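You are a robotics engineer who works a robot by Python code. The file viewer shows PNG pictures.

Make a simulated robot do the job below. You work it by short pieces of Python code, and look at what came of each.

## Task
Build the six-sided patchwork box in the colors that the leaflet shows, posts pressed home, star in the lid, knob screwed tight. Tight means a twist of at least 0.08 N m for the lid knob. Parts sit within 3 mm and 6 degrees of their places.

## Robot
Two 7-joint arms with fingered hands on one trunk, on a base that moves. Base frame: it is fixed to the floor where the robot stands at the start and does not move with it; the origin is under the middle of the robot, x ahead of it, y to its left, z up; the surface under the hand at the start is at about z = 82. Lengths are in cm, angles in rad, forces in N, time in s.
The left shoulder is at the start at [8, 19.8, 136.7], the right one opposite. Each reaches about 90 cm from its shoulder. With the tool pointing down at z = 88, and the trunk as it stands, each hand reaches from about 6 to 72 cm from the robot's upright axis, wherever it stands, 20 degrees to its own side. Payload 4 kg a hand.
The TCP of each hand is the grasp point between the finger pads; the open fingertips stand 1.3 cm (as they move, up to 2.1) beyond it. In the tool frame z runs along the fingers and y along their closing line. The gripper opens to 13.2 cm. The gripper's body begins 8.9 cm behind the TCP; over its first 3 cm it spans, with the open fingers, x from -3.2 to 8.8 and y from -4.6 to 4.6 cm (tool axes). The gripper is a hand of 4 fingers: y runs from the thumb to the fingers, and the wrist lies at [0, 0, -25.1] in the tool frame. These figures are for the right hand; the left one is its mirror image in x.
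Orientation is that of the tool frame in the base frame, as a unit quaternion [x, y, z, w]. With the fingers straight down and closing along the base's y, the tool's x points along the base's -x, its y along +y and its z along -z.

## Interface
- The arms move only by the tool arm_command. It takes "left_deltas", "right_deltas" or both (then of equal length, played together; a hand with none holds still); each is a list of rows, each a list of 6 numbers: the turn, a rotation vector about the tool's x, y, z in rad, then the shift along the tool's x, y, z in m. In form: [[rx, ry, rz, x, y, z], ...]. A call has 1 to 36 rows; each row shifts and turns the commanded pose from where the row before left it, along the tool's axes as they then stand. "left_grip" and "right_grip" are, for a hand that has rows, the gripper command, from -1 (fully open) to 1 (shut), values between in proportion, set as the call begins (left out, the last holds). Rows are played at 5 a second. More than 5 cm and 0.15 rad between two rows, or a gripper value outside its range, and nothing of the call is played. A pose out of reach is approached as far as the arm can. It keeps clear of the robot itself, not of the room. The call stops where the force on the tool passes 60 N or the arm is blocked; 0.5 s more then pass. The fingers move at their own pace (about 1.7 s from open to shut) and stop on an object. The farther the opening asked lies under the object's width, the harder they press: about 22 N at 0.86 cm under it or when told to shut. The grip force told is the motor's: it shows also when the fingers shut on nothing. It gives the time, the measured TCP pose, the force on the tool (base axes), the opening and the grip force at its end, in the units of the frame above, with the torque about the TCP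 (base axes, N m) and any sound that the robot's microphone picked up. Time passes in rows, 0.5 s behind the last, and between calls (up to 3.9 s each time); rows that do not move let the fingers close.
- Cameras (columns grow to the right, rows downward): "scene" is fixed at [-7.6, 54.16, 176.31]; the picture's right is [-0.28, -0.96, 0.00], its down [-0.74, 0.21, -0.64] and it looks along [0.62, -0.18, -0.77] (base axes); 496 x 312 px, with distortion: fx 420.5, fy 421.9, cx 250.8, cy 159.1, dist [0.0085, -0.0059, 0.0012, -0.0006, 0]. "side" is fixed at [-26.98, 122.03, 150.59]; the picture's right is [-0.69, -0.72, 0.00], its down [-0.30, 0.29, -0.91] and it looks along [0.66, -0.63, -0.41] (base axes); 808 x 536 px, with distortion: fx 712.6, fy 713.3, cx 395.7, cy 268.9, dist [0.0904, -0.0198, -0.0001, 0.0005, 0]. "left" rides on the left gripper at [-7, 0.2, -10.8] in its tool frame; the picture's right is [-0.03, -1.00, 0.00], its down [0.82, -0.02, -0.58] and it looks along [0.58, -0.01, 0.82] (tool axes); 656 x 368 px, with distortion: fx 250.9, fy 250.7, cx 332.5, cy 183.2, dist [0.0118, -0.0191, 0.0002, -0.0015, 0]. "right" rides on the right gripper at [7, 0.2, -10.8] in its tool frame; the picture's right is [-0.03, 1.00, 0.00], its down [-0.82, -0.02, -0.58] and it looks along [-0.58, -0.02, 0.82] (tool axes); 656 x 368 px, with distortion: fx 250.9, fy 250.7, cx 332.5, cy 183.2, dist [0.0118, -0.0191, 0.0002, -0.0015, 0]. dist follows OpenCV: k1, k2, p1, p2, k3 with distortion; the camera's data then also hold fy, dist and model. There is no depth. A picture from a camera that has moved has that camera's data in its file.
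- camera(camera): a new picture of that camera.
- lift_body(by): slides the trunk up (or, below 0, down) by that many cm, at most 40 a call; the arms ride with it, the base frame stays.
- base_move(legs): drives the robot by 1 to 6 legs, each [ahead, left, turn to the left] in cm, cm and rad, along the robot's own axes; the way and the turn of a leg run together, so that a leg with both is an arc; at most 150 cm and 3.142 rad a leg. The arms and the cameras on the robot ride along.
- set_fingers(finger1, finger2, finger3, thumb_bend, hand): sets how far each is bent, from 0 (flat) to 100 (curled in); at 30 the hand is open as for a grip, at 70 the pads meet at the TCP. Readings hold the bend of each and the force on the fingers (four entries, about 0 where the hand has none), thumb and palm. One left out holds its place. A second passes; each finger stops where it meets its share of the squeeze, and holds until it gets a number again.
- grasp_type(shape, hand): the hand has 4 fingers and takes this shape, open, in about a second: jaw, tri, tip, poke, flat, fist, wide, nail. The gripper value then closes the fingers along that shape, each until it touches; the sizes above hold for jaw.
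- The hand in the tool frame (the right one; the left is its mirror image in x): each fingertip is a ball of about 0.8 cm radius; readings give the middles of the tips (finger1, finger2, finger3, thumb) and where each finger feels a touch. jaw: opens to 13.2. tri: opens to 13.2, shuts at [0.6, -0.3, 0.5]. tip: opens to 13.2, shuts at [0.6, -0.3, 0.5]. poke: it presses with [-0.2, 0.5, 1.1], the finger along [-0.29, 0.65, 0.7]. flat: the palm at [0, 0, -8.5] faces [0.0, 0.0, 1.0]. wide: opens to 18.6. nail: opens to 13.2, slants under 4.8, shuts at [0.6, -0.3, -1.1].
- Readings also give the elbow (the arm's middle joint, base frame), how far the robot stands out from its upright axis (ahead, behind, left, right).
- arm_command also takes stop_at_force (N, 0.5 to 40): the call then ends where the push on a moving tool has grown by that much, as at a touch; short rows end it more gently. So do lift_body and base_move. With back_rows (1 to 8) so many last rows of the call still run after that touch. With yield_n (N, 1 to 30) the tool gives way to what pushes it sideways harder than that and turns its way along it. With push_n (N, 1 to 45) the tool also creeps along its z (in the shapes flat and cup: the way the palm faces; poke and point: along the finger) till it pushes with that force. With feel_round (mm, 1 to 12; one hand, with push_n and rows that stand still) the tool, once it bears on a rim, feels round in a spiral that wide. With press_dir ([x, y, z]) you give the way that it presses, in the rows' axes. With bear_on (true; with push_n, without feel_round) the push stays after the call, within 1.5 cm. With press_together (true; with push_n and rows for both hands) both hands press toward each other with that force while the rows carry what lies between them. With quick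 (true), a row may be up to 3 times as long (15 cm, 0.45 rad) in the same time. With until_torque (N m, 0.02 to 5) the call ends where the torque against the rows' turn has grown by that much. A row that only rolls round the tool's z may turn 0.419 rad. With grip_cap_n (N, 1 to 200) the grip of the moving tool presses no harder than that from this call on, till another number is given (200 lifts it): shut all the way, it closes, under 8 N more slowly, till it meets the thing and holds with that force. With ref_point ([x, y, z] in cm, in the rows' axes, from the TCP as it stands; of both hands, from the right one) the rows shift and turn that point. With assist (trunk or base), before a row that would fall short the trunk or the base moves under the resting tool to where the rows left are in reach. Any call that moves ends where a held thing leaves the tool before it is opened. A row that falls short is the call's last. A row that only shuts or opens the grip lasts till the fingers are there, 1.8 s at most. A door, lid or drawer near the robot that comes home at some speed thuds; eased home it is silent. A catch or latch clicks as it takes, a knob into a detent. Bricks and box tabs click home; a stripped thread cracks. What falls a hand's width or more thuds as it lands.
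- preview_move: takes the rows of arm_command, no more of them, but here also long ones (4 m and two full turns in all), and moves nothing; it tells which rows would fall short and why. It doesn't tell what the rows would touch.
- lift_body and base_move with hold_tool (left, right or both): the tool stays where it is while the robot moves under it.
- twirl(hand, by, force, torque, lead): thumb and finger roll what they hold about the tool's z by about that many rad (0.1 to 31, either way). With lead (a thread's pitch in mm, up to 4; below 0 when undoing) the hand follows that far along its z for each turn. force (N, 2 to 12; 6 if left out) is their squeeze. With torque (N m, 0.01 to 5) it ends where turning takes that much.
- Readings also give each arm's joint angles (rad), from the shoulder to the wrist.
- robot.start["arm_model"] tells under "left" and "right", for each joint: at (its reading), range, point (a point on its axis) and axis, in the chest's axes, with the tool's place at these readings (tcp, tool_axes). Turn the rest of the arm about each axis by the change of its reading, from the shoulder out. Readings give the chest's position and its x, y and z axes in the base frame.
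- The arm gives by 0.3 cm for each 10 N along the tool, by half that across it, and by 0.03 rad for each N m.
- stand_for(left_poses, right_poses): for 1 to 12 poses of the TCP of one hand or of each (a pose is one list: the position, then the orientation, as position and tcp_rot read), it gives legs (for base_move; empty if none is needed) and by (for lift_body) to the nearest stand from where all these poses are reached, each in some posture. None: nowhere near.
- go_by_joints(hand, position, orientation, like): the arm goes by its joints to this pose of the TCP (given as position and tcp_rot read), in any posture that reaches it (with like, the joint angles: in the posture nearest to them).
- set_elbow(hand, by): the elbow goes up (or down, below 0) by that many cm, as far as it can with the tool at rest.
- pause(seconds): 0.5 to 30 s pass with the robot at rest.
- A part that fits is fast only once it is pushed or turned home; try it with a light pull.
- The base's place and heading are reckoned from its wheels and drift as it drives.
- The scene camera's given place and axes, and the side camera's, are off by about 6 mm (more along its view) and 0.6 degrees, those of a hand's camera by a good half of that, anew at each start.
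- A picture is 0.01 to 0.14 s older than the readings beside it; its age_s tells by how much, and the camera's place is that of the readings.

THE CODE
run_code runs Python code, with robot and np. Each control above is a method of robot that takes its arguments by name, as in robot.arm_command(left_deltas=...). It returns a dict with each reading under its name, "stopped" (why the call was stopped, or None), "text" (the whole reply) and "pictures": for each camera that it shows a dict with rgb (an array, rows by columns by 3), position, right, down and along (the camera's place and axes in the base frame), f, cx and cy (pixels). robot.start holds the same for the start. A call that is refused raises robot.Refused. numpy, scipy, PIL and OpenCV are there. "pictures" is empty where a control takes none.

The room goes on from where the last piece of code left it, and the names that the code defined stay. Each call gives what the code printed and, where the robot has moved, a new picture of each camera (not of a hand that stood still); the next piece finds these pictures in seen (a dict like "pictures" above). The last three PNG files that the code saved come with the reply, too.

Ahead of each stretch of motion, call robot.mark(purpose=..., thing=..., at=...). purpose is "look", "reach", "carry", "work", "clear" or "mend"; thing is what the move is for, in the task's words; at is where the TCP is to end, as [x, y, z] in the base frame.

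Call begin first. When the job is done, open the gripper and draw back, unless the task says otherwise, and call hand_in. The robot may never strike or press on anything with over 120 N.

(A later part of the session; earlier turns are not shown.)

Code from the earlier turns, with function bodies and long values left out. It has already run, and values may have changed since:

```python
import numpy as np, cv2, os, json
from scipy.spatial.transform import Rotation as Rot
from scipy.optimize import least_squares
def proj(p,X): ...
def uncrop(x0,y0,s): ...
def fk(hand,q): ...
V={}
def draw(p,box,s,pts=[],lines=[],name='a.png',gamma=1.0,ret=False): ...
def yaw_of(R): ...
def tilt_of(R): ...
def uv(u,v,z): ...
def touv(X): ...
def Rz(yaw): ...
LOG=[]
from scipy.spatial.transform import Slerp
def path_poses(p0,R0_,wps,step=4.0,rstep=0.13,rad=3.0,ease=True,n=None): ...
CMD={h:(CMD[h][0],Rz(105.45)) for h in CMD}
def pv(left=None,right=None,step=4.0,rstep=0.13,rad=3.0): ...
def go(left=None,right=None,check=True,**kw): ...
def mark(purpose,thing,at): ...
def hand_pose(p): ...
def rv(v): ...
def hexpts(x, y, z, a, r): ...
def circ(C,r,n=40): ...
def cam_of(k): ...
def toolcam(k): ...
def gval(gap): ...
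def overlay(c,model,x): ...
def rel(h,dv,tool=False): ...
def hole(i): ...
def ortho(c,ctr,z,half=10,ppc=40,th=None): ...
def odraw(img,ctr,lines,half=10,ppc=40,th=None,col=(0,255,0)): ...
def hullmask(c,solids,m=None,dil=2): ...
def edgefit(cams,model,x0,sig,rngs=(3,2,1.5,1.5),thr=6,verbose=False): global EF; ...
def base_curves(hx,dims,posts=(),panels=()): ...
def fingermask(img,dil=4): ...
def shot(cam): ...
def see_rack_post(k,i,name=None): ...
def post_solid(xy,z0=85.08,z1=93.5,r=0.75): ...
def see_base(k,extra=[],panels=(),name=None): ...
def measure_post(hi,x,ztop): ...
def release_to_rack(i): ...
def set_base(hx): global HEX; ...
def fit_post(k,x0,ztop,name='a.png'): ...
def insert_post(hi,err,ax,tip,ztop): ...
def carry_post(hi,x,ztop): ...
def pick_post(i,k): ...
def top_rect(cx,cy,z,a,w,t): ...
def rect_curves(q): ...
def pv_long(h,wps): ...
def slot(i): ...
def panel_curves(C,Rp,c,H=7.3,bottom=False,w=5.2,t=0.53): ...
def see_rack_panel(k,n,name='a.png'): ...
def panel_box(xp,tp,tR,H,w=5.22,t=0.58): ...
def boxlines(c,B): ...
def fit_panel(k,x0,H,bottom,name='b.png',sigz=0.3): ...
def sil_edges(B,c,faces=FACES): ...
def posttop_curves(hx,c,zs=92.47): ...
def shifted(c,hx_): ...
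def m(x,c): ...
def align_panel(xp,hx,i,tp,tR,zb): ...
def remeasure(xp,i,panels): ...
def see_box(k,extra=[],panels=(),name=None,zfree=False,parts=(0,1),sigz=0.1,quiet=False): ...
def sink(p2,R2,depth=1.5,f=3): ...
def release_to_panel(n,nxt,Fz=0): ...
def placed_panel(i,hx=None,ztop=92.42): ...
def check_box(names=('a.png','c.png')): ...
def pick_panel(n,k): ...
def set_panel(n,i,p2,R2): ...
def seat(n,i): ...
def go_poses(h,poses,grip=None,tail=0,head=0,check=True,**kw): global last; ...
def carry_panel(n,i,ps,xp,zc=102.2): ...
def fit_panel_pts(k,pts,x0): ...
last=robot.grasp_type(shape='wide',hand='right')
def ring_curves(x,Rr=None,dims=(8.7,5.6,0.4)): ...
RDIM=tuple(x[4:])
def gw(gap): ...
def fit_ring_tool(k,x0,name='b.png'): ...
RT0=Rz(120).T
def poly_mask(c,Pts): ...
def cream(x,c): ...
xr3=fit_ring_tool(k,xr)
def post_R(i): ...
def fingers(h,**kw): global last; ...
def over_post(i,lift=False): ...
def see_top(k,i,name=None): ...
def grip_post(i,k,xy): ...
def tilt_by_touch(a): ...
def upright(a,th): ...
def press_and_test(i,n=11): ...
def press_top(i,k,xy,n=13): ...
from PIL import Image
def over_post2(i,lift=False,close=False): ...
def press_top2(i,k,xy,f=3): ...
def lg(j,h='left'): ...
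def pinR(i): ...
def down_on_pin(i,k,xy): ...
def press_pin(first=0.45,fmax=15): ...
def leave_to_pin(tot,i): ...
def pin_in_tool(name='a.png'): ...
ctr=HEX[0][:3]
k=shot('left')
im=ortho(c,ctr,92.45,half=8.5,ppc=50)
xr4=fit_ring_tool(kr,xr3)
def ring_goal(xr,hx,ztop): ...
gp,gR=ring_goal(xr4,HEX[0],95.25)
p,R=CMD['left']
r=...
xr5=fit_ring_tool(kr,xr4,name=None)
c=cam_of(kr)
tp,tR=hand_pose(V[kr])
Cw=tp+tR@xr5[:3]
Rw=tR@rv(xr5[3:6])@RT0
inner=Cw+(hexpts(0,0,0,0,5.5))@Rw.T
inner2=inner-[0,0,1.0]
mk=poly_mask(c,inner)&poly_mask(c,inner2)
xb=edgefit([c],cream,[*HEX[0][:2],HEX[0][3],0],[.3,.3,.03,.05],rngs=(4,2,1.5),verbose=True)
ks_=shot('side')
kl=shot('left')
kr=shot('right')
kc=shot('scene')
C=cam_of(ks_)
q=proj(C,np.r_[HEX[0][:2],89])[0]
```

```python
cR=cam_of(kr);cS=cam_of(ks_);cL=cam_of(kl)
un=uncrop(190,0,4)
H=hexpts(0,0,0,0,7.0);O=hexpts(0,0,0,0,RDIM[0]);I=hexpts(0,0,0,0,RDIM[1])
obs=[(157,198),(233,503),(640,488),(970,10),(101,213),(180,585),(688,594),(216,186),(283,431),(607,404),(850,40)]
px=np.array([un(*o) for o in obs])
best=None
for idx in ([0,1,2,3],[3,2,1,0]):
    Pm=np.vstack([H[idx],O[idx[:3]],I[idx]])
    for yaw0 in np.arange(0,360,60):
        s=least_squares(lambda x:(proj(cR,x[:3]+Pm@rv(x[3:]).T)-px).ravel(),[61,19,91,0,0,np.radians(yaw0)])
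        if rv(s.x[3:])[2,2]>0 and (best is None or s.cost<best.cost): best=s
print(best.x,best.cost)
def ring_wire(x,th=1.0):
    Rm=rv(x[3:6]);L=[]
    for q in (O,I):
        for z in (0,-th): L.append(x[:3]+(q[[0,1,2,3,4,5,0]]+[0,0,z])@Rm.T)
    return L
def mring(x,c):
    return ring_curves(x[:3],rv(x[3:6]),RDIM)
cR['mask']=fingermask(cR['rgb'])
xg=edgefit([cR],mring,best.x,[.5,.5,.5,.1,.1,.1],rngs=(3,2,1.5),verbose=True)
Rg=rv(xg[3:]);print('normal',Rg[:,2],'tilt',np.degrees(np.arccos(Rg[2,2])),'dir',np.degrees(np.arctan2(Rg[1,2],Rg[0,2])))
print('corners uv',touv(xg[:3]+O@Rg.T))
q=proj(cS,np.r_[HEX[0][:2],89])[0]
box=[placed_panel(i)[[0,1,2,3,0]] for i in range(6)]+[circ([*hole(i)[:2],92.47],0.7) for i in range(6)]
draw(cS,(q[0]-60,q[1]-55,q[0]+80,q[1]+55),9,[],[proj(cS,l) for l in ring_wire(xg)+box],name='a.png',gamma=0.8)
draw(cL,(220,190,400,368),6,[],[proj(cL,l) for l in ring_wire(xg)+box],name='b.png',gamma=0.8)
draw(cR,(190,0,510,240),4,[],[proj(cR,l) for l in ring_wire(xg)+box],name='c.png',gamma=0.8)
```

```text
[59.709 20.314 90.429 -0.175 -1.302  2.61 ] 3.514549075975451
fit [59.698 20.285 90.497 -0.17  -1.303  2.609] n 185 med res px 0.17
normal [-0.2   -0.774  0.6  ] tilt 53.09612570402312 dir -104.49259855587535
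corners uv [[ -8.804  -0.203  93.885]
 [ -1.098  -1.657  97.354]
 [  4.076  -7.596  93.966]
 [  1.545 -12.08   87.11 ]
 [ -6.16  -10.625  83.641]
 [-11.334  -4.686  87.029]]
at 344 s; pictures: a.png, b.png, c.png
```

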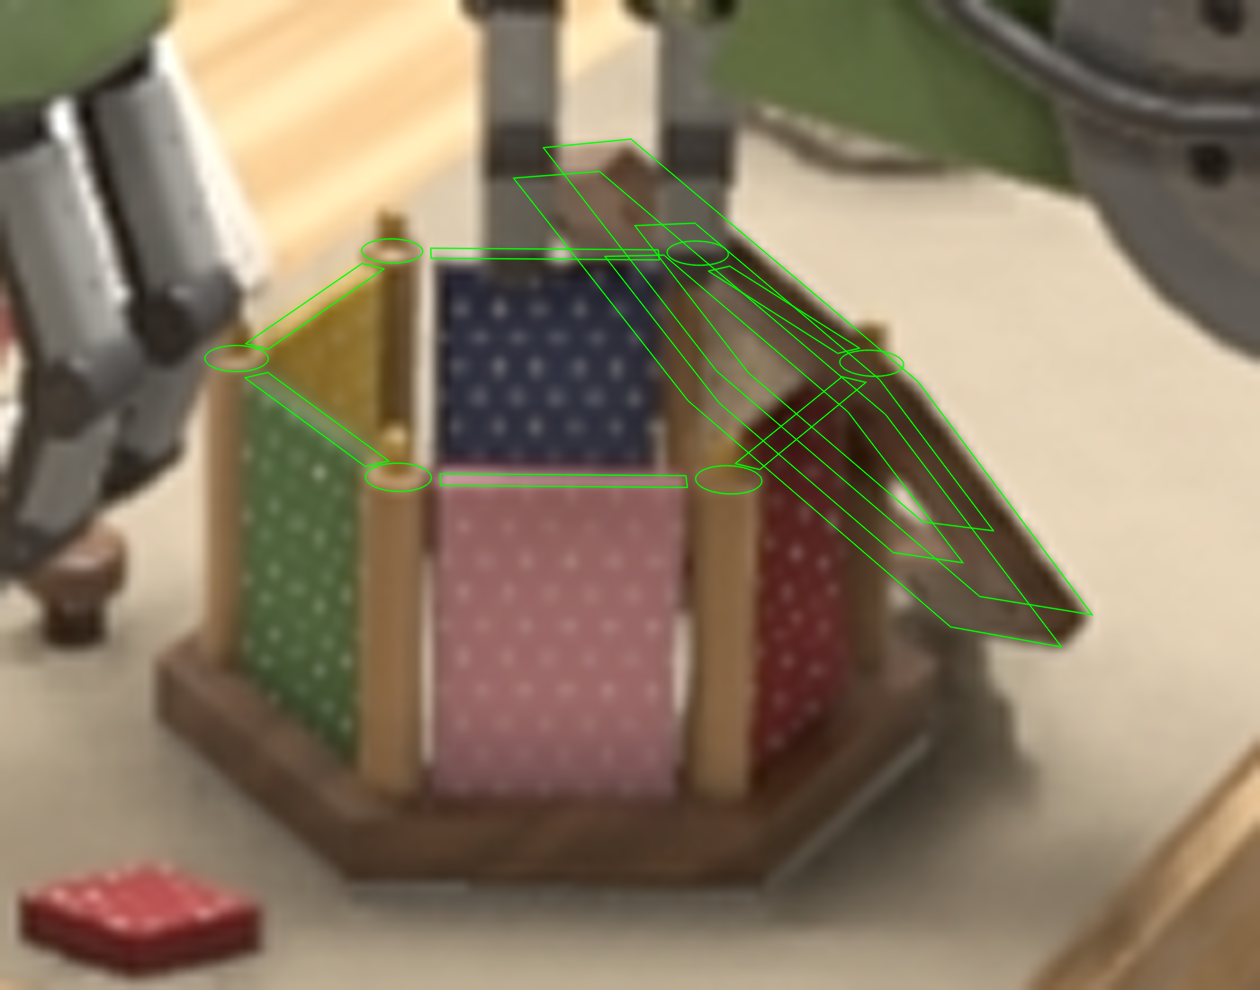

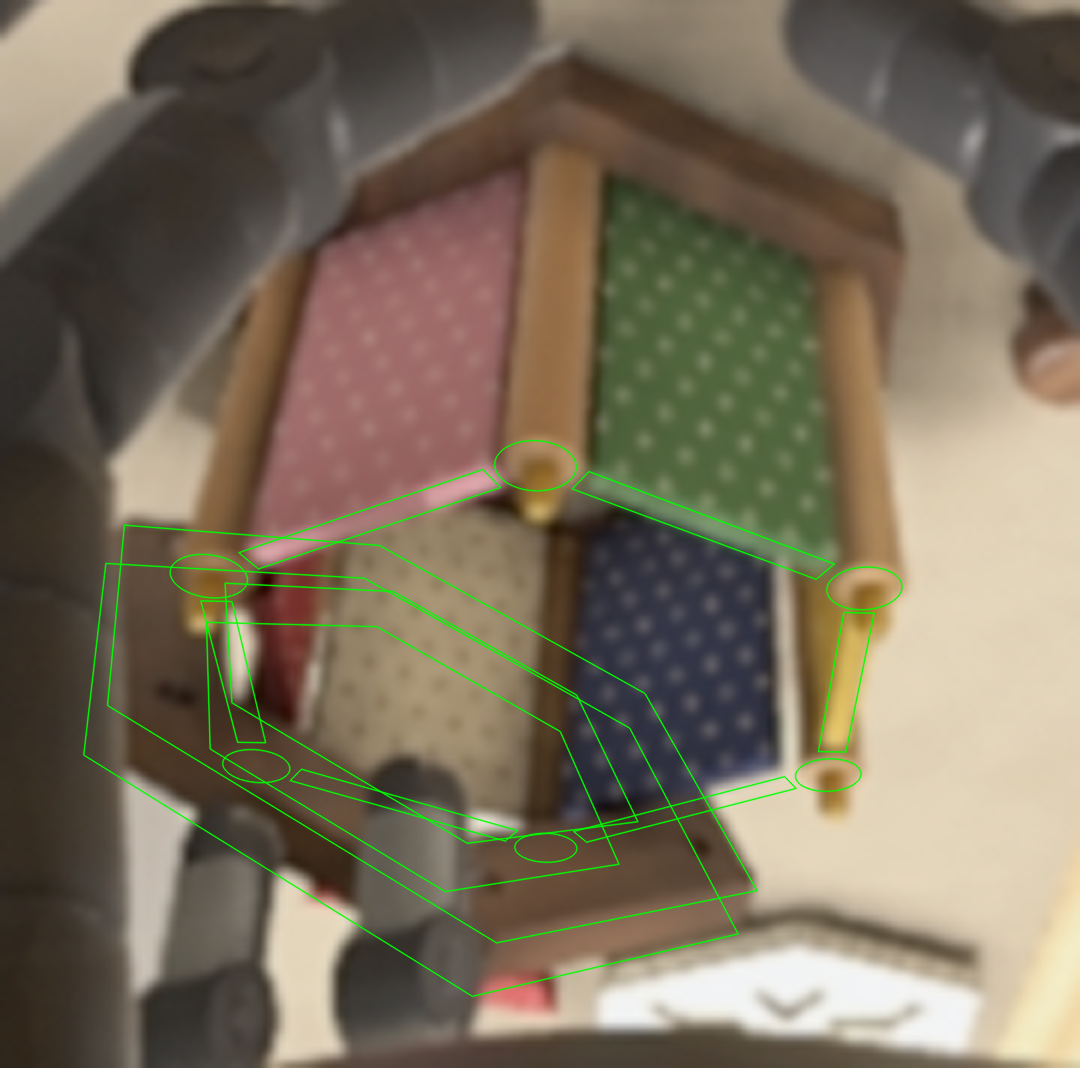

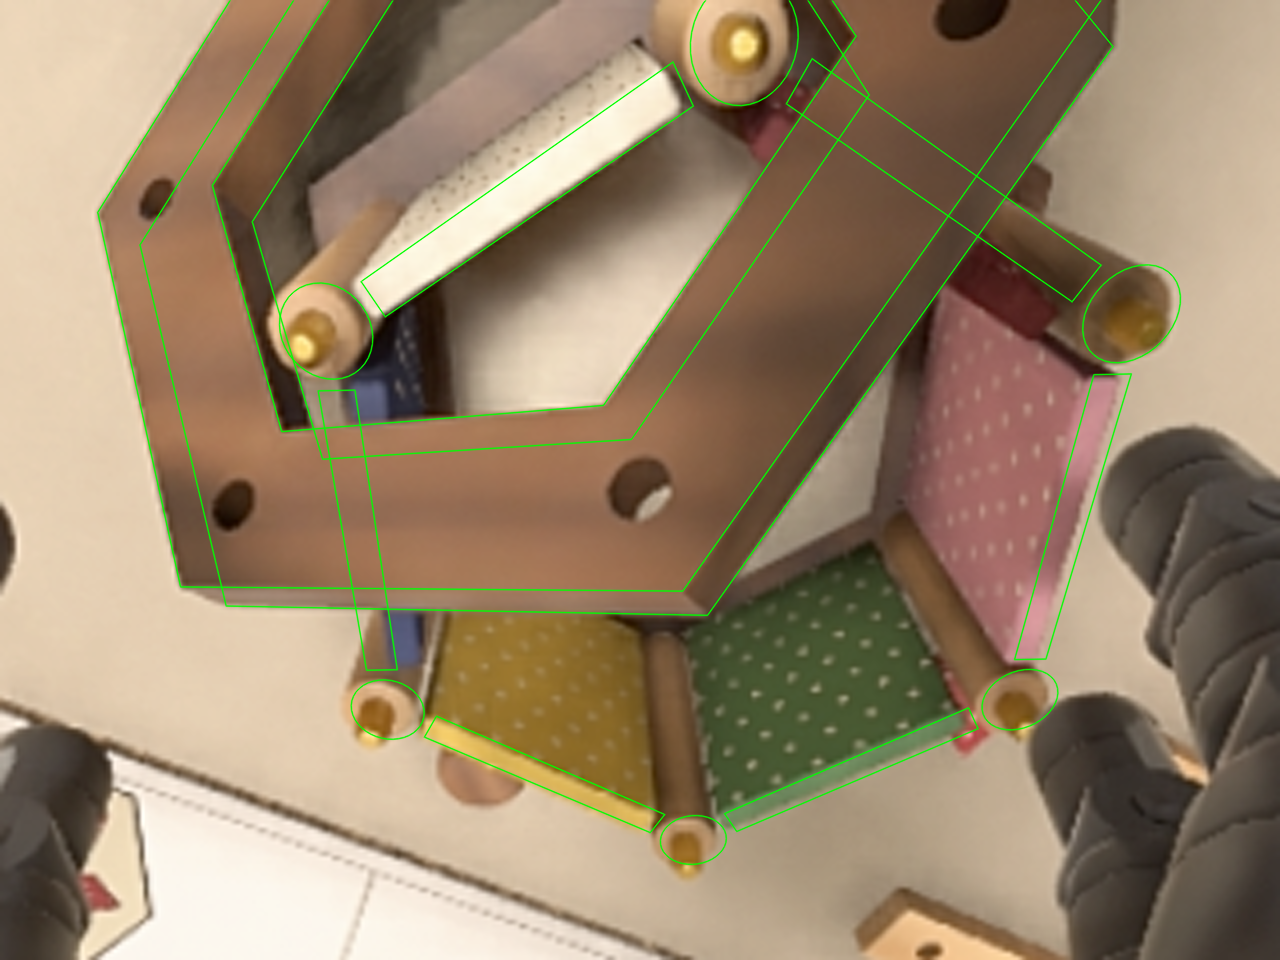

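```python
def val(j,key):
    for l in LOG[j].split('\n'):
        if l.startswith(key+':'): return l.split(':',1)[1].strip()
for j in list(range(111,123))+list(range(148,len(LOG),3))+[len(LOG)-2,len(LOG)-1]:
    print(j,val(j,'time_s'),'gap',val(j,'right_finger_gap'),'gf',val(j,'right_finger_force'),val(j,'right_finger forces'),val(j,'right_bend'),val(j,'right_touch'), val(j,'right_position'))
```

```text
111 233.5 gap 16.28 gf 0.0 [0.1, 0.0, 0.0, 0.0, 0.1, 0.0] [15.0, 15.0, 15.0, 7.0] None [74.72, 9.17, 89.04]
112 234.7 gap 15.84 gf 0.1 [0.1, 0.1, 0.1, 0.0, 0.0, 0.1] [19.0, 19.0, 19.0, 11.0] None [74.81, 9.06, 84.67]
113 236.6 gap 15.86 gf 0.1 [0.4, 0.4, 0.4, 0.0, 0.2, 0.1] [18.0, 18.0, 18.0, 10.0] [[1.86, 8.72, 0.43], [-1.83, 8.66, 0.37], [-1.79, -8.71, 0.45], -] [74.78, 9.05, 83.41]
114 237.9 gap 14.63 gf 14.3 [12.2, 12.2, 12.7, 0.0, 11.8, 0.0] [24.0, 24.0, 25.0, 20.0] [[1.86, 7.49, -0.11], [-1.74, 7.54, -0.13], [-1.81, -7.48, -0.09], [1.74, -7.39, -0.14]] [74.82, 9.12, 83.78]
115 242.0 gap 14.5 gf 14.4 [12.4, 12.1, 12.6, 0.1, 12.2, 0.0] [24.0, 25.0, 25.0, 21.0] [[1.7, 7.52, -0.14], [-1.79, 7.4, -0.14], [-1.75, -7.39, -0.03], [1.81, -7.36, -0.06]] [61.2, 27.13, 95.02]
116 244.1 gap 14.5 gf 14.3 [12.3, 12.1, 12.8, 0.1, 12.1, 0.1] [24.0, 25.0, 25.0, 22.0] [[1.84, 7.5, -0.12], [-1.79, 7.59, -0.13], [-1.82, -7.4, 0.08], [1.83, -7.38, -0.15]] [61.39, 27.11, 93.49]
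117 245.3 gap 14.65 gf 13.3 [12.6, 12.0, 13.5, 0.0, 10.9, 0.0] [24.0, 24.0, 24.0, 20.0] [[1.81, 7.47, -0.34], [-1.76, 7.38, -0.23], [-1.85, -7.57, -0.15], [1.88, -7.45, -0.24]] [61.47, 27.22, 93.2]
118 246.4 gap 14.58 gf 14.2 [12.3, 11.9, 13.1, 0.0, 11.2, 0.0] [24.0, 25.0, 25.0, 20.0] [[1.77, 7.53, -0.11], [-1.77, 7.4, -0.16], [-1.79, -7.43, -0.09], [1.83, -7.39, -0.09]] [61.35, 27.06, 93.43]
119 247.5 gap 14.57 gf 13.7 [12.2, 11.9, 13.0, 0.0, 11.3, 0.0] [25.0, 25.0, 25.0, 20.0] [[1.78, 7.55, -0.15], [-1.78, 7.39, -0.02], [-1.82, -7.4, 0.01], [1.81, -7.42, -0.08]] [61.52, 27.03, 93.51]
120 248.7 gap 14.57 gf 13.7 [12.0, 11.9, 13.0, 0.1, 11.2, 0.1] [25.0, 25.0, 25.0, 20.0] [[1.82, 7.56, -0.14], [-1.84, 7.41, 0.01], [-1.77, -7.37, -0.01], [1.76, -7.41, -0.07]] [61.38, 27.16, 95.22]
121 251.4 gap 14.59 gf 14.2 [12.1, 11.9, 12.8, 0.1, 11.3, 0.1] [25.0, 25.0, 25.0, 20.0] [[1.75, 7.5, -0.18], [-1.81, 7.36, -0.03], [-1.85, -7.51, 0.01], [1.78, -7.42, -0.19]] [76.27, 4.16, 98.23]
122 252.7 gap 14.59 gf 14.0 [12.1, 11.8, 12.8, 0.0, 11.3, 0.0] [25.0, 25.0, 25.0, 20.0] [[1.8, 7.48, -0.08], [-1.82, 7.37, 0.01], [-1.81, -7.43, 0.05], [1.81, -7.39, -0.09]] [76.32, 4.17, 98.2]
148 288.4 gap 14.55 gf 13.3 [12.7, 12.6, 13.7, 0.0, 11.5, 0.1] [25.0, 25.0, 25.0, 21.0] [[1.82, 7.37, -0.14], [-1.77, 7.42, 0.05], [-1.83, -7.45, 0.02], [1.86, -7.53, -0.02]] [76.32, 4.18, 98.18]
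151 293.6 gap 14.54 gf 13.7 [12.7, 12.4, 14.9, 0.1, 10.2, 0.0] [25.0, 25.0, 24.0, 21.0] [[1.75, 7.41, -0.18], [-1.79, 7.36, -0.01], [-1.76, -7.4, 0.01], [1.81, -7.52, 0.02]] [76.32, 4.18, 98.17]
154 297.3 gap 14.47 gf 13.5 [12.5, 12.4, 13.9, 0.0, 10.9, 0.1] [25.0, 25.0, 24.0, 21.0] [[1.74, 7.39, -0.07], [-1.8, 7.37, -0.03], [-1.74, -7.52, 0.04], [1.9, -7.51, 0.01]] [76.34, 4.16, 98.17]
157 302.9 gap 14.53 gf 13.6 [13.0, 13.1, 14.7, 0.1, 11.6, 0.0] [25.0, 25.0, 25.0, 21.0] [[1.88, 7.44, -0.12], [-1.87, 7.46, -0.03], [-1.78, -7.51, 0.04], [1.85, -7.43, 0.03]] [76.32, 4.17, 98.18]
160 306.1 gap 14.53 gf 13.9 [13.1, 12.9, 14.9, 0.0, 11.1, 0.1] [25.0, 25.0, 25.0, 21.0] [[1.76, 7.34, -0.1], [-1.76, 7.42, -0.06], [-1.76, -7.51, -0.03], [1.86, -7.47, -0.04]] [76.31, 4.23, 98.21]
163 311.7 gap 14.53 gf 13.8 [13.1, 12.8, 15.0, 0.0, 11.1, 0.1] [25.0, 25.0, 25.0, 21.0] [[1.76, 7.43, -0.07], [-1.82, 7.38, 0.08], [-1.76, -7.49, -0.07], [1.84, -7.48, -0.02]] [76.33, 4.25, 98.19]
166 314.6 gap 14.6 gf 13.9 [12.7, 12.7, 14.9, 0.1, 10.6, 0.0] [25.0, 25.0, 25.0, 19.0] [[1.81, 7.42, -0.11], [-1.79, 7.45, -0.04], [-1.78, -7.59, 0.02], [1.77, -7.41, -0.08]] [76.27, 4.25, 98.21]
169 318.9 gap 14.56 gf 13.7 [12.2, 12.9, 14.0, 0.1, 11.2, 0.0] [25.0, 25.0, 25.0, 19.0] [[1.79, 7.34, -0.01], [-1.8, 7.43, 0.0], [-1.8, -7.45, 0.05], [1.9, -7.47, -0.1]] [76.33, 4.18, 98.28]
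172 322.6 gap 14.57 gf 14.2 [12.3, 12.9, 13.6, 0.1, 11.7, 0.0] [25.0, 25.0, 25.0, 19.0] [[1.79, 7.56, -0.09], [-1.82, 7.39, 0.02], [-1.8, -7.54, -0.03], [1.89, -7.43, -0.14]] [76.26, 4.2, 98.31]
175 327.0 gap 14.5 gf 14.0 [12.3, 12.6, 13.3, 0.0, 11.7, 0.0] [25.0, 25.0, 25.0, 21.0] [[1.78, 7.53, -0.12], [-1.78, 7.36, -0.06], [-1.74, -7.5, 0.01], [1.88, -7.38, -0.03]] [76.27, 4.22, 98.32]
178 330.6 gap 14.5 gf 14.1 [12.2, 12.6, 13.3, 0.0, 11.7, 0.1] [25.0, 25.0, 25.0, 21.0] [[1.78, 7.54, -0.08], [-1.76, 7.43, -0.01], [-1.82, -7.45, -0.03], [1.96, -7.42, -0.01]] [76.28, 4.16, 98.3]
181 335.7 gap 14.54 gf 13.8 [12.2, 12.6, 13.1, 0.0, 11.8, 0.0] [25.0, 25.0, 25.0, 20.0] [[1.84, 7.38, 0.03], [-1.83, 7.37, 0.04], [-1.71, -7.55, 0.01], [1.78, -7.41, -0.02]] [76.3, 4.18, 98.3]
184 341.3 gap 14.54 gf 13.8 [12.2, 12.7, 13.1, 0.0, 11.9, 0.0] [25.0, 25.0, 25.0, 20.0] [[1.71, 7.35, -0.18], [-1.82, 7.46, -0.02], [-1.85, -7.5, 0.04], [1.97, -7.4, 0.03]] [76.29, 4.17, 98.3]
184 341.3 gap 14.54 gf 13.8 [12.2, 12.7, 13.1, 0.0, 11.9, 0.0] [25.0, 25.0, 25.0, 20.0] [[1.71, 7.35, -0.18], [-1.82, 7.46, -0.02], [-1.85, -7.5, 0.04], [1.97, -7.4, 0.03]] [76.29, 4.17, 98.3]
185 343.6 gap 12.2 gf 11.1 [0.0, 0.1, 0.0, 0.0, 0.0, 0.0] [36.0, 36.0, 36.0, 33.0] None [62.59, 24.92, 97.73]
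at 344 s; pictures: none, as the robot has not moved
```

```python
rk=[k_ for k_ in V if k_[0]=='R' and k_[1:].isdigit()][-4:];print(rk)
def sideview(k_,x=2.55,ppc=50):
    ct=toolcam(k_);ys=np.arange(-11,11,1/ppc);zs=np.arange(-8,2,1/ppc)
    X=np.stack(np.broadcast_arrays(x,ys[None,:],zs[:,None]),-1)
    q=proj(ct,X.reshape(-1,3)).reshape(len(zs),len(ys),2).astype(np.float32)
    im=cv2.remap(ct['rgb'],q[...,0],q[...,1],cv2.INTER_CUBIC);im=np.ascontiguousarray((255*(im/255.)**0.6).astype(np.uint8))
    for y in range(-10,11,2): cv2.line(im,(int((y+11)*ppc),0),(int((y+11)*ppc),len(zs)),(0,255,0),1);cv2.putText(im,str(y),(int((y+11)*ppc)+2,12),0,0.5,(255,0,0))
    for z in range(-8,2,2): cv2.line(im,(0,int((z+8)*ppc)),(len(ys),int((z+8)*ppc)),(0,255,0),1);cv2.putText(im,str(z),(2,int((z+8)*ppc)+14),0,0.5,(255,0,0))
    return im
Image.fromarray(np.vstack([sideview(rk[-3],1.8),sideview(rk[-3],2.7)])).save('a.png')
Image.fromarray(V[rk[-3]]['rgb']).resize((1312,736)).save('b.png')
```

```text
['R183', 'R207', 'R208', 'R211']
at 344 s; pictures: a.png, b.png
```

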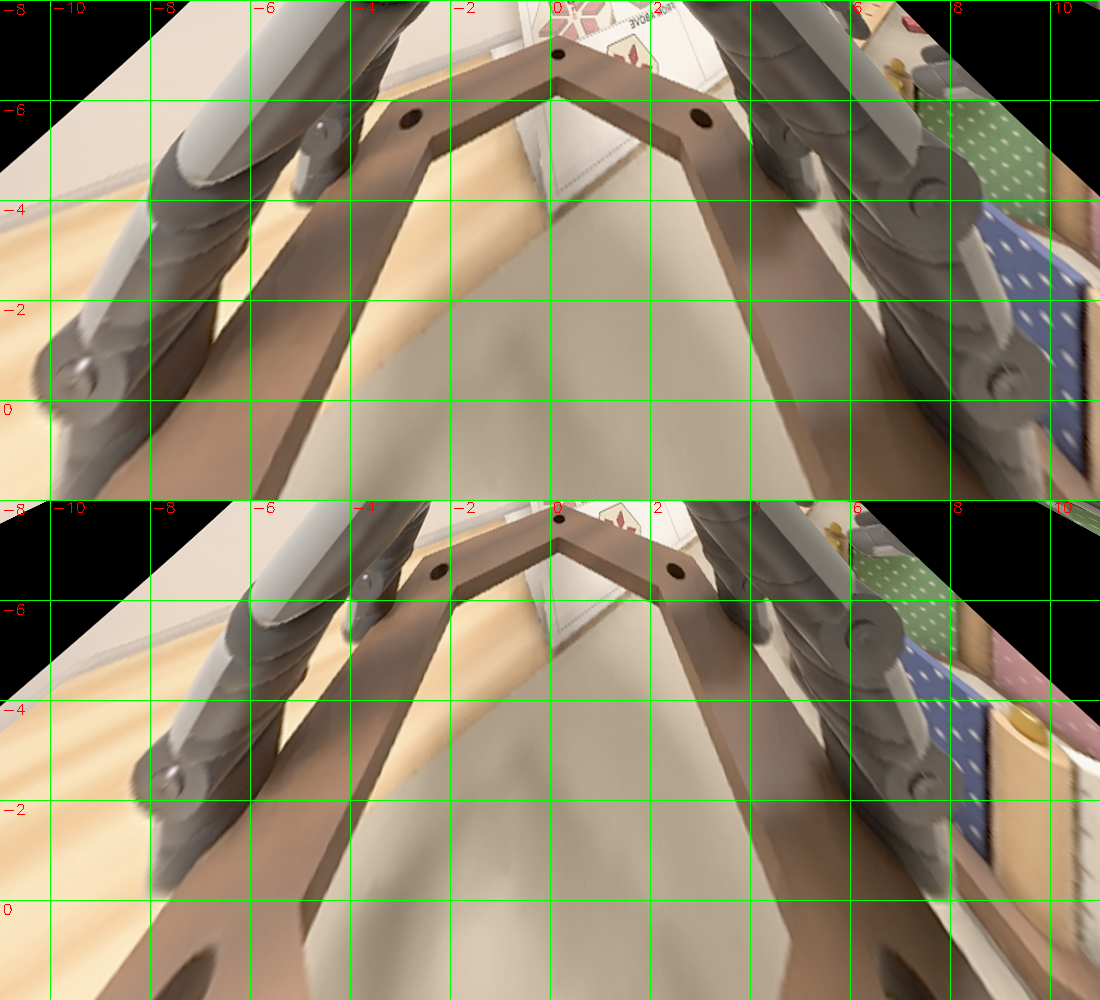

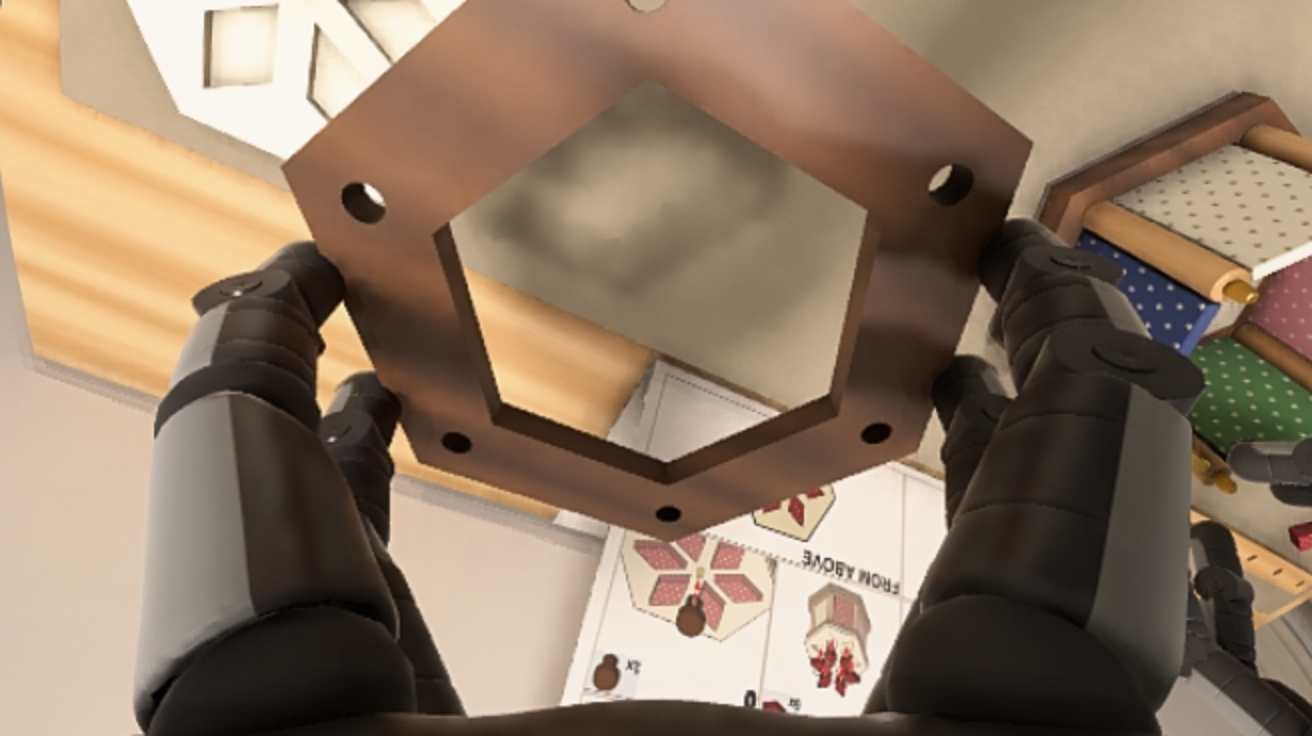

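```python
cands=[Rg@rv([0,0,j*np.pi/3])@RT0.T for j in range(6)]
for R_ in cands: print(np.round(R_[:,1],2),np.round(R_[:,0],2))
Rgr=[R_ for R_ in cands if abs(R_[2,1])<0.1 and R_[0,1]<0][0]
nrm=Rg[:,2];ZR=-0.8
pg=xg[:3]-Rgr@[0,0,ZR];print('grasp',pg,Rgr)
Rlev=Rz(np.degrees(np.arctan2(Rgr[1,1],Rgr[0,1])))
p,R=CMD['right'];print(p,yaw_of(R))
Wr=[(np.r_[p[:2],100.3],R),(pg+nrm*5.5,Rgr)]
print(pv(None,Wr+[(pg,Rgr)],3,0.12,2))
print(pv(None,Wr+[(pg,Rgr),(pg+[0,0,2.5],Rgr),(np.r_[pg[:2],96.5],Rlev)],4,0.13,2))
```

```text
[ 0.36 -0.63 -0.69] [0.91 0.08 0.4 ]
[ 0.97 -0.25  0.01] [0.14 0.58 0.8 ]
[0.61 0.38 0.7 ] [-0.77  0.5   0.4 ]
[-0.36  0.63  0.69] [-0.91 -0.08 -0.4 ]
[-0.97  0.25 -0.01] [-0.14 -0.58 -0.8 ]
[-0.61 -0.38 -0.7 ] [ 0.77 -0.5  -0.4 ]
grasp [59.858 20.905 90.017] [[-0.144 -0.969  0.2  ]
 [-0.583  0.246  0.774]
 [-0.8   -0.005 -0.6  ]]
[62.557 24.859 97.739] 135.07499200776644
(13, 'right hand would fall short: row 8, 9, 10, 11, 12 (row 8: joint 5 at its end (1 is at the shoulder); short by 1.1 cm and 0.105 rad; another posture of the arm reaches the last pose; with assist the robot looks for a place from which the rows are in reach)\nright fingertips at the last pose, as now bent (base frame): [[52.7, 22.0, 88.3], [53.2, 24.2, 91.1], [67.2, 20.7, 91.3], [66.8, 18.5, 88.5]]')
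(19, 'right hand would fall short: row 7, 8, 9, 10, 11 (row 7: joint 5 at its end (1 is at the shoulder); short by 1.1 cm and 0.105 rad; another posture of the arm reaches the last pose; with assist the robot looks for a place from which the rows are in reach)\nright fingertips at the last pose, as now bent (base frame): [[52.4, 20.9, 96.1], [53.2, 24.4, 95.9], [67.2, 21.0, 96.0], [66.4, 17.5, 96.1]]')
at 344 s; pictures: scene, side
```

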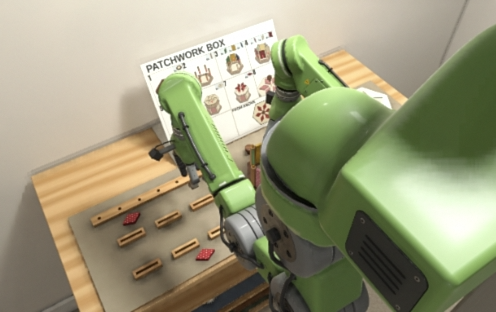

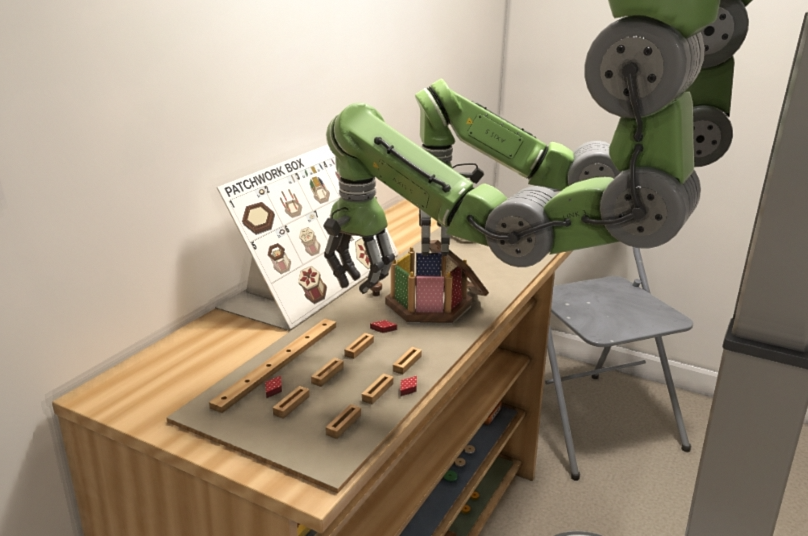

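```python
AM=robot.start['arm_model']['right']
AM=robot.start['arm_model']
cp=np.array(last['chest position']);cA=np.array(last['chest axes']).T
def toch(p,R): return cA.T@(np.array(p)-cp),cA.T@R
q0=np.array(last['right_joint angles'])
pp,RR,_=fk('right',q0);print(cp+cA@pp,last['right_position'])
rg=np.array(AM['right']['range'])
def ik2(pos,Rm,qs,pitch):
    pos,Rm=toch(pos,Rm)
    def f(q):
        p,R,_=fk('right',q)
        return np.r_[p-pos,30*Rot.from_matrix(R@Rm.T).as_rotvec(),10*(q[1]+q[2]+q[3]-pitch)]
    s=least_squares(f,np.clip(qs,rg[:,0]+.03,rg[:,1]-.03),bounds=(rg[:,0]+.02,rg[:,1]-.02))
    return s.x,np.linalg.norm(s.fun[:6])
print('pitch now',q0[1:4].sum())
for pitch in np.arange(0.8,2.6,0.2):
    q,e=ik2(pg,Rgr,q0,pitch);q2,e2=ik2(pg+5.5*nrm,Rgr,q0,pitch);q3,e3=ik2(np.r_[pg[:2],96.5],Rlev,q0,pitch)
    print('%.1f'%pitch,np.round(q,2),'%.2f'%e,'elbow',np.round(cp+cA@fk('right',q)[2][3],0),'| pre',np.round(q2[4:6],2),'%.2f'%e2,'| lev',np.round(q3,2),'%.2f'%e3)
```

```text
[62.359 24.837 97.794] [62.59, 24.92, 97.73]
pitch now 2.044
0.8 [ 0.38  0.14 -0.21  2.01  2.84  2.65 -0.77] 12.15 elbow [ 32.   1. 103.] | pre [2.84 2.83] 9.41 | lev [-0.27 -0.39  1.64  0.41  2.41  2.13  0.05] 3.71
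1.0 [ 0.34  0.13 -0.21  2.04  2.84  2.62 -0.7 ] 11.87 elbow [ 31.   1. 103.] | pre [2.84 2.81] 9.07 | lev [-0.27 -0.44  1.64  0.51  2.39  2.16  0.03] 2.81
1.2 [ 0.31  0.13 -0.21  2.08  2.84  2.59 -0.64] 11.64 elbow [ 31.   1. 103.] | pre [2.84 2.8 ] 8.79 | lev [-0.27 -0.48  1.64  0.57  2.37  2.19  0.01] 2.03
1.4 [ 0.28  0.12 -0.21  2.11  2.84  2.56 -0.58] 11.48 elbow [ 31.   1. 103.] | pre [2.84 2.78] 8.56 | lev [-0.27 -0.51  1.64  0.63  2.35  2.22 -0.  ] 1.33
1.6 [ 0.26  0.12 -0.21  2.14  2.84  2.53 -0.53] 11.37 elbow [ 31.   1. 103.] | pre [2.84 2.77] 8.40 | lev [-0.27 -0.53  1.64  0.67  2.33  2.24 -0.02] 0.66
1.8 [ 0.24  0.11 -0.21  2.16  2.84  2.51 -0.48] 11.30 elbow [ 31.   2. 103.] | pre [2.84 2.75] 8.29 | lev [-0.27 -0.55  1.64  0.71  2.32  2.27 -0.04] 0.02
2.0 [ 0.22  0.11 -0.21  2.19  2.84  2.49 -0.44] 11.27 elbow [ 31.   2. 103.] | pre [2.84 2.74] 8.24 | lev [-0.27 -0.34  1.16  1.18  2.02  2.66 -0.33] 0.00
2.2 [ 0.2   0.1  -0.21  2.21  2.84  2.48 -0.41] 11.27 elbow [ 30.   2. 103.] | pre [2.84 2.72] 8.25 | lev [-0.27 -0.25  0.96  1.37  1.86  2.84 -0.49] 0.43
2.4 [ 0.19  0.1  -0.21  2.23  2.84  2.47 -0.38] 11.30 elbow [ 30.   2. 103.] | pre [2.84 2.71] 8.30 | lev [-0.27 -0.24  0.9   1.43  1.86  2.84 -0.49] 1.03
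at 344 s; pictures: none, as the robot has not moved
```

```python
rs=np.random.RandomState(0)
def ik3(h,pos,Rm,qs,w=0.02):
    rg=np.array(AM[h]['range']);pos,Rm=toch(pos,Rm);qs=np.clip(qs,rg[:,0]+.03,rg[:,1]-.03)
    def f(q):
        p,R,_=fk(h,q)
        return np.r_[p-pos,30*Rot.from_matrix(R@Rm.T).as_rotvec(),w*(q-qs)]
    s=least_squares(f,qs,bounds=(rg[:,0]+.02,rg[:,1]-.02),max_nfev=40)
    return s.x,np.linalg.norm(s.fun[:6])
sols=[]
for t in range(40):
    q,e=ik3('right',pg,Rgr,rs.uniform(rg[:,0],rg[:,1]))
    if e<0.1: sols.append(q)
sl=Slerp([0,1],Rot.from_matrix(np.array([Rgr,Rlev])))
for q in sorted(sols,key=lambda q:q[4])[::2]:
    qq=q.copy();es=[]
    for f_ in np.linspace(0.125,1,8):
        qq,e=ik3('right',pg+[0,0,3+3.5*f_],sl(f_).as_matrix(),qq);es.append(e)
    print(np.round(q,2),'elbow',np.round(cp+cA@fk('right',q)[2][3],0),'->',np.round(qq,2),np.round(es,1))
```

```text
[ 0.27 -0.22  0.06  1.9  -2.81  1.78 -0.27] elbow [ 24.   1. 103.] -> [ 0.09 -1.13  1.64  0.88 -2.84  1.23 -0.15] [ 0.   2.3  5.6  8.9 12.2 15.6 18.9 22.2]
[ 0.27 -0.35  0.32  1.75 -2.79  1.76 -0.28] elbow [ 24.   1. 104.] -> [ 0.09 -1.13  1.64  0.88 -2.84  1.23 -0.15] [ 0.   2.3  5.6  8.9 12.2 15.6 18.9 22.2]
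[ 0.27 -0.67  0.94  1.31 -2.73  1.64 -0.34] elbow [ 24.   1. 109.] -> [ 0.09 -1.13  1.64  0.88 -2.84  1.23 -0.15] [ 0.   2.3  5.6  8.9 12.2 15.6 18.9 22.2]
[ 0.27 -0.81  1.23  1.06 -2.68  1.56 -0.39] elbow [ 25.   1. 112.] -> [ 0.09 -1.13  1.64  0.88 -2.84  1.23 -0.15] [ 0.   2.3  5.6  8.9 12.2 15.6 18.9 22.2]
[ 0.27 -0.97  1.64  0.64 -2.58  1.44 -0.48] elbow [ 26.   1. 116.] -> [ 0.09 -1.13  1.64  0.88 -2.84  1.23 -0.15] [ 0.   2.3  5.6  8.9 12.2 15.6 18.9 22.2]
[ 0.27 -0.78  1.16  1.13  1.39 -1.58 -2.58] elbow [ 25.   1. 111.] -> [-0.27 -0.54  1.61  0.74  0.83 -2.29 -1.52] [0. 0. 0. 0. 0. 0. 0. 0.]
[ 0.27 -0.51  0.61  1.56  1.42 -1.71 -2.4 ] elbow [ 24.   1. 106.] -> [-0.27 -0.37  1.21  1.14  1.08 -2.62 -1.28] [0. 0. 0. 0. 0. 0. 0. 0.]
[ 0.27 -0.33  0.27  1.78  1.43 -1.76 -2.33] elbow [ 24.   1. 104.] -> [-0.27 -0.26  1.01  1.31  1.26 -2.82 -1.1 ] [0. 0. 0. 0. 0. 0. 0. 0.]
[ 0.27 -0.28  0.18  1.84  1.44 -1.77 -2.31] elbow [ 24.   1. 104.] -> [-0.27 -0.26  0.99  1.32  1.28 -2.84 -1.08] [0. 0. 0. 0. 0. 0. 0. 0.]
[ 0.27 -0.16 -0.06  1.97  1.44 -1.79 -2.29] elbow [ 24.   1. 103.] -> [-0.27 -0.26  0.99  1.32  1.28 -2.84 -1.08] [0. 0. 0. 0. 0. 0. 0. 0.]
at 344 s; pictures: none, as the robot has not moved
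```

```python
ql=np.array(last['left_joint angles']);print(ql,AM['left']['range'])
pl,Rl=CMD['left']
WL=[(np.r_[58,36,101.5],Rl),(np.r_[59,20,101.5],Rlev),(pg+nrm*5.5,Rgr),(pg,Rgr)]
qq=ql.copy()
for p_,R_ in path_poses(pl,Rl,WL,4,0.15,3):
    qq,e=ik3('left',p_,R_,qq);pts=cp+fk('left',qq)[2]@cA.T
    print(np.round(p_,1),np.round(qq,2),'%.2f'%e,'elbow',np.round(pts[3]),'wrist',np.round(pts[5]))
print(pv(WL,None,4,0.14,3))
qa=q0;qb,e=ik3('right',pg+nrm*8,Rgr,np.array([0.27,-0.6,0.8,1.42,1.41,-1.66,-2.45]));print(qb,e)
for f_ in np.linspace(0,1,11): 
    p_,R_,_=fk('right',qa+(qb-qa)*f_);print(np.round(cp+cA@p_),np.round(cA@R_[:,2],2))
```

```text
[-0.03  -0.195  1.152  1.045  2.035  2.658 -1.08 ] [[-1.8675, 1.8675], [-1.15192, 2.16421], [-0.45379, 1.65806], [0.03491, 2.56563], [-2.86234, 2.86234], [-2.86234, 2.86234], [-3.00197, 3.00197]]
[57.3 47.3 98.5] [-0.08 -0.2   1.17  1.04  2.01  2.69 -1.05] 0.00 elbow [ 29.  42. 114.] wrist [ 57.  47. 124.]
[57.5 43.7 99.5] [-0.17 -0.22  1.21  1.03  1.96  2.74 -1.01] 0.00 elbow [ 29.  41. 114.] wrist [ 57.  44. 125.]
[ 57.7  40.1 100.4] [-0.25 -0.22  1.25  1.01  1.92  2.78 -0.97] 0.00 elbow [ 29.  40. 115.] wrist [ 58.  40. 126.]
[ 58.   36.4 101.2] [-0.34 -0.21  1.27  0.99  1.89  2.82 -0.91] 0.00 elbow [ 29.  38. 115.] wrist [ 58.  36. 126.]
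[ 58.2  32.7 101.5] [-0.43 -0.17  1.26  0.96  1.89  2.82 -0.93] 0.00 elbow [ 30.  37. 116.] wrist [ 58.  33. 127.]
[ 58.4  29.  101.5] [-0.51 -0.12  1.23  0.94  1.91  2.79 -0.95] 0.00 elbow [ 30.  36. 116.] wrist [ 58.  29. 127.]
[ 58.7  25.2 101.5] [-0.59 -0.06  1.18  0.91  1.93  2.77 -0.96] 0.00 elbow [ 31.  34. 116.] wrist [ 59.  25. 127.]
[ 58.9  22.2 101.5] [-0.65  0.    1.14  0.88  1.97  2.73 -0.99] 0.00 elbow [ 32.  33. 116.] wrist [ 59.  22. 127.]
[ 58.9  20.6 100.9] [-0.73  0.05  1.11  0.84  1.91  2.69 -0.97] 0.00 elbow [ 32.  32. 117.] wrist [ 58.  19. 126.]
[58.9 19.4 99.8] [-0.82  0.11  1.04  0.79  1.8   2.65 -0.89] 0.00 elbow [ 32.  30. 117.] wrist [ 58.  14. 124.]
[58.9 18.7 98.3] [-0.9   0.17  0.96  0.73  1.71  2.6  -0.81] 0.00 elbow [ 32.  28. 117.] wrist [ 57.  10. 122.]
[58.9 18.2 97. ] [-0.97  0.25  0.86  0.66  1.62  2.56 -0.73] 0.00 elbow [ 32.  26. 117.] wrist [ 56.   6. 119.]
[58.8 17.6 95.6] [-1.03  0.36  0.73  0.57  1.54  2.52 -0.63] 0.00 elbow [ 33.  24. 117.] wrist [ 55.   3. 116.]
[58.9 17.4 94. ] [-1.07  0.5   0.54  0.48  1.49  2.46 -0.51] 0.00 elbow [ 33.  22. 117.] wrist [ 54.   0. 112.]
[59.1 17.9 92.5] [-1.1   0.68  0.29  0.38  1.46  2.39 -0.36] 0.00 elbow [ 34.  20. 118.] wrist [ 54.  -2. 108.]
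[59.5 19.6 91. ] [-1.07  0.65  0.28  0.42  1.48  2.34 -0.34] 0.00 elbow [ 34.  21. 116.] wrist [ 54.   0. 106.]
[59.9 20.9 90. ] [-1.05  0.62  0.27  0.45  1.5   2.31 -0.32] 0.00 elbow [ 34.  22. 116.] wrist [ 55.   1. 105.]
(17, 'left hand would fall short: row 6, 7, 8, 9, 10, 11, 12, 13, 14, 15, 16 (row 6: the arm would meet the other arm; short by 3.9 cm and 0.122 rad; no clear posture reaches the last pose from here; it does with the base 0.0 cm ahead and -10.0 to the left; it does with the tool turned by [-0.07, -0.314, -0.419] rad about the base axes; with assist the robot looks for a place from which the rows are in reach)\nleft fingertips at the last pose, as now bent (base frame): [[58.4, 22.7, 91.2], [58.0, 20.5, 88.3], [61.6, 19.6, 88.4], [62.1, 21.7, 91.3]]')
[ 0.497 -0.72   0.956  1.49   1.598 -2.015 -2.34 ] 1.712613018209657e-05
[62. 25. 98.] [ 0.02  0.01 -1.  ]
[71. 15. 98.] [ 0.34 -0.26 -0.91]
[ 78.   7. 103.] [ 0.61 -0.43 -0.66]
[ 83.   2. 109.] [ 0.81 -0.48 -0.34]
[ 86.   2. 116.] [ 0.93 -0.37 -0.02]
[ 86.   4. 120.] [ 0.97 -0.13  0.21]
[ 84.   9. 121.] [0.94 0.19 0.29]
[ 80.  14. 118.] [0.84 0.5  0.21]
[ 74.  18. 111.] [ 0.68  0.73 -0.01]
[ 67.  18. 103.] [ 0.46  0.83 -0.31]
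[58. 15. 95.] [ 0.2   0.77 -0.6 ]
at 344 s; pictures: scene, side
```

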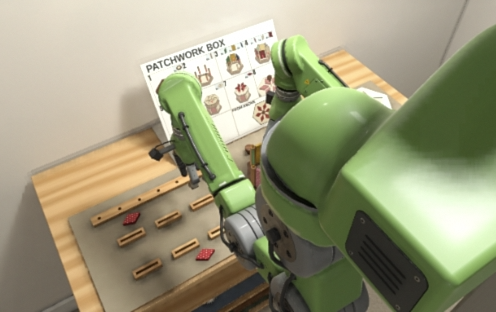

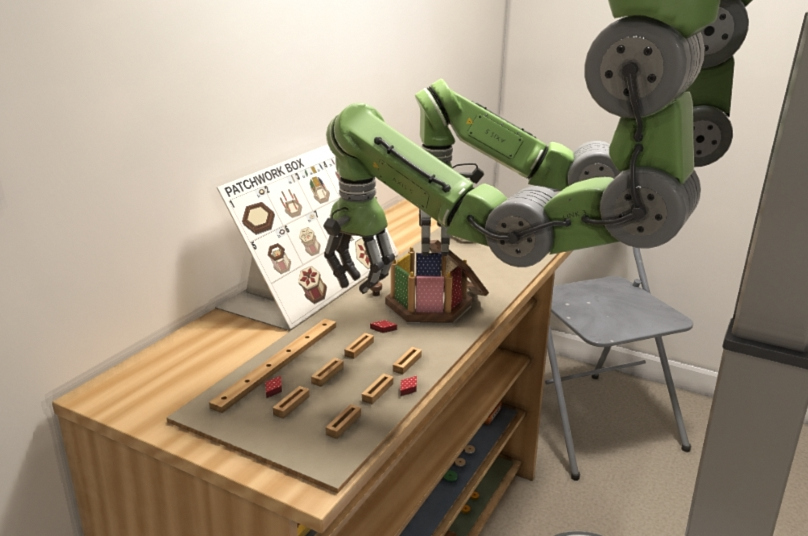

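```python
p,R=CMD['right']
WR=[(np.r_[p[:2],100.3],R),(uv(-1,-30,100),Rz(135.6)),(uv(0,-53,98),Rz(135.6))]
WL=[(np.r_[58,34,99.8],Rz(180)),(np.r_[59.3,22,99.8],Rlev),(pg+nrm*4.5,Rgr)]
print(pv(WL,WR,4,0.14,2.5))
print(pv(WL+[(pg,Rgr)],WR+[WR[-1]]*1,4,0.14,2.5))
```

```text
(15, 'every row is in reach\nleft fingertips at the last pose, as now bent (base frame): [[57.5, 19.2, 93.9], [57.1, 17.0, 91.1], [60.6, 16.1, 91.1], [61.2, 18.2, 94.0]]\nright fingertips at the last pose, as now bent (base frame): [[69.6, -20.0, 98.0], [72.1, -17.4, 97.9], [82.5, -27.4, 98.0], [80.0, -30.1, 98.1]]')
(16, 'every row is in reach\nleft fingertips at the last pose, as now bent (base frame): [[58.4, 22.6, 91.2], [58.0, 20.5, 88.3], [61.6, 19.6, 88.4], [62.1, 21.7, 91.2]]\nright fingertips at the last pose, as now bent (base frame): [[69.6, -20.0, 97.9], [72.1, -17.4, 97.8], [82.5, -27.4, 97.9], [80.0, -30.0, 98.1]]')
at 344 s; pictures: scene, side
```

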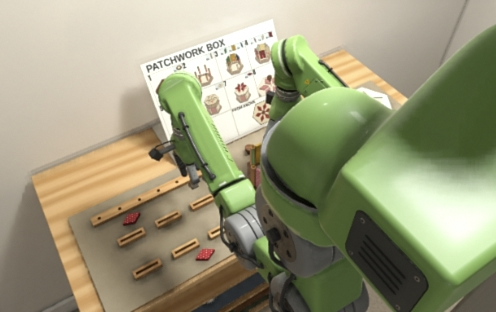

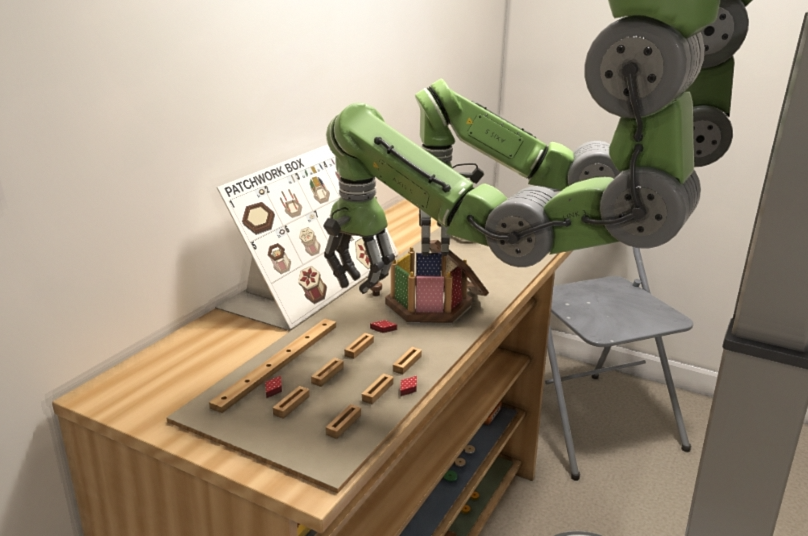

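```python
mark("mend","ring",pg)
last=robot.grasp_type(shape='wide',hand='left');LOG.append(last['text']);print(last.get('heard'),last['left_fingertips'],last['left_position'])
r=go(left=WL,right=WR,lgrip=gw(17.6),rstep=0.12,step=3.5,rad=2.5,tail=2);print(r.get('heard'))
kl=shot('left');kr=shot('right')
def fit_ring_tool2(k,x0,RT,name='b.png',rngs=(5,3,2,1.5)):
    c=toolcam(k);c['mask']=fingermask(c['rgb'])
    m=lambda x,c:ring_curves(x[:3],rv(x[3:6])@RT,RDIM)
    x=edgefit([c],m,x0,[.3,.3,.3,.03,.03,.03],rngs=rngs)
    print('ring in tool',x[:3],np.degrees(x[3:]),'n',EF['n'],'med %.2f'%EF['med'])
    if name:draw(c,(100,0,560,300),3,EF['pts'][0],name=name)
    return x
tp,tR=hand_pose(V[kl]);x0=np.r_[tR.T@(xg[:3]-tp),Rot.from_matrix(tR.T@Rgr).as_rotvec()];print(x0)
xl=fit_ring_tool2(kl,x0,RT0)
```

```text
None [[-1.83, 10.17, -1.13], [1.81, 9.98, -1.26], [1.75, -10.12, -1.09], [-1.94, -9.37, -0.8]] [57.14, 49.28, 97.93]
left rows 17 cmd [58.958 17.421 92.719] est-cmd [ 0.114 -0.087  0.11 ] yaw 165.88 tilt [11.585 44.216]
right rows 17 cmd [ 75.795 -23.871  98.   ] est-cmd [0.261 0.125 0.559] yaw 136.21 tilt [ 0.175 -0.267]
t=350.8 stopped=None
 left pos [59.02, 17.38, 92.85] F [0.4, -0.3, 0.1] T [-0.02, -0.01, -0.01] gap 17.49 gf 0.0 ff [0.1, 0.0, 0.1, 0.0, 0.0, 0.1]
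 right pos [76.03, -23.73, 98.62] F [0.0, 0.4, 0.0] T [0.01, -0.05, -0.03] gap 12.87 gf 0.1 ff [0.0, 0.0, 0.0, 0.0, 0.1, 0.0]
  left_mean force: [0.2, -0.18, 0.0]
  right_mean force: [0.01, -0.03, -0.05]
  left joints allow a turn about the tool's z of: [2.793, -3.491]
  right joints allow a turn about the tool's z of: [3.665, -2.618]
None
[ 0.04   0.143  3.81  -0.003 -0.003  0.008]
ring in tool [0.054 0.275 3.847] [-0.192 -0.391  0.335] n 296 med 0.20
at 351 s; pictures: scene, right, left, side, b.png
```

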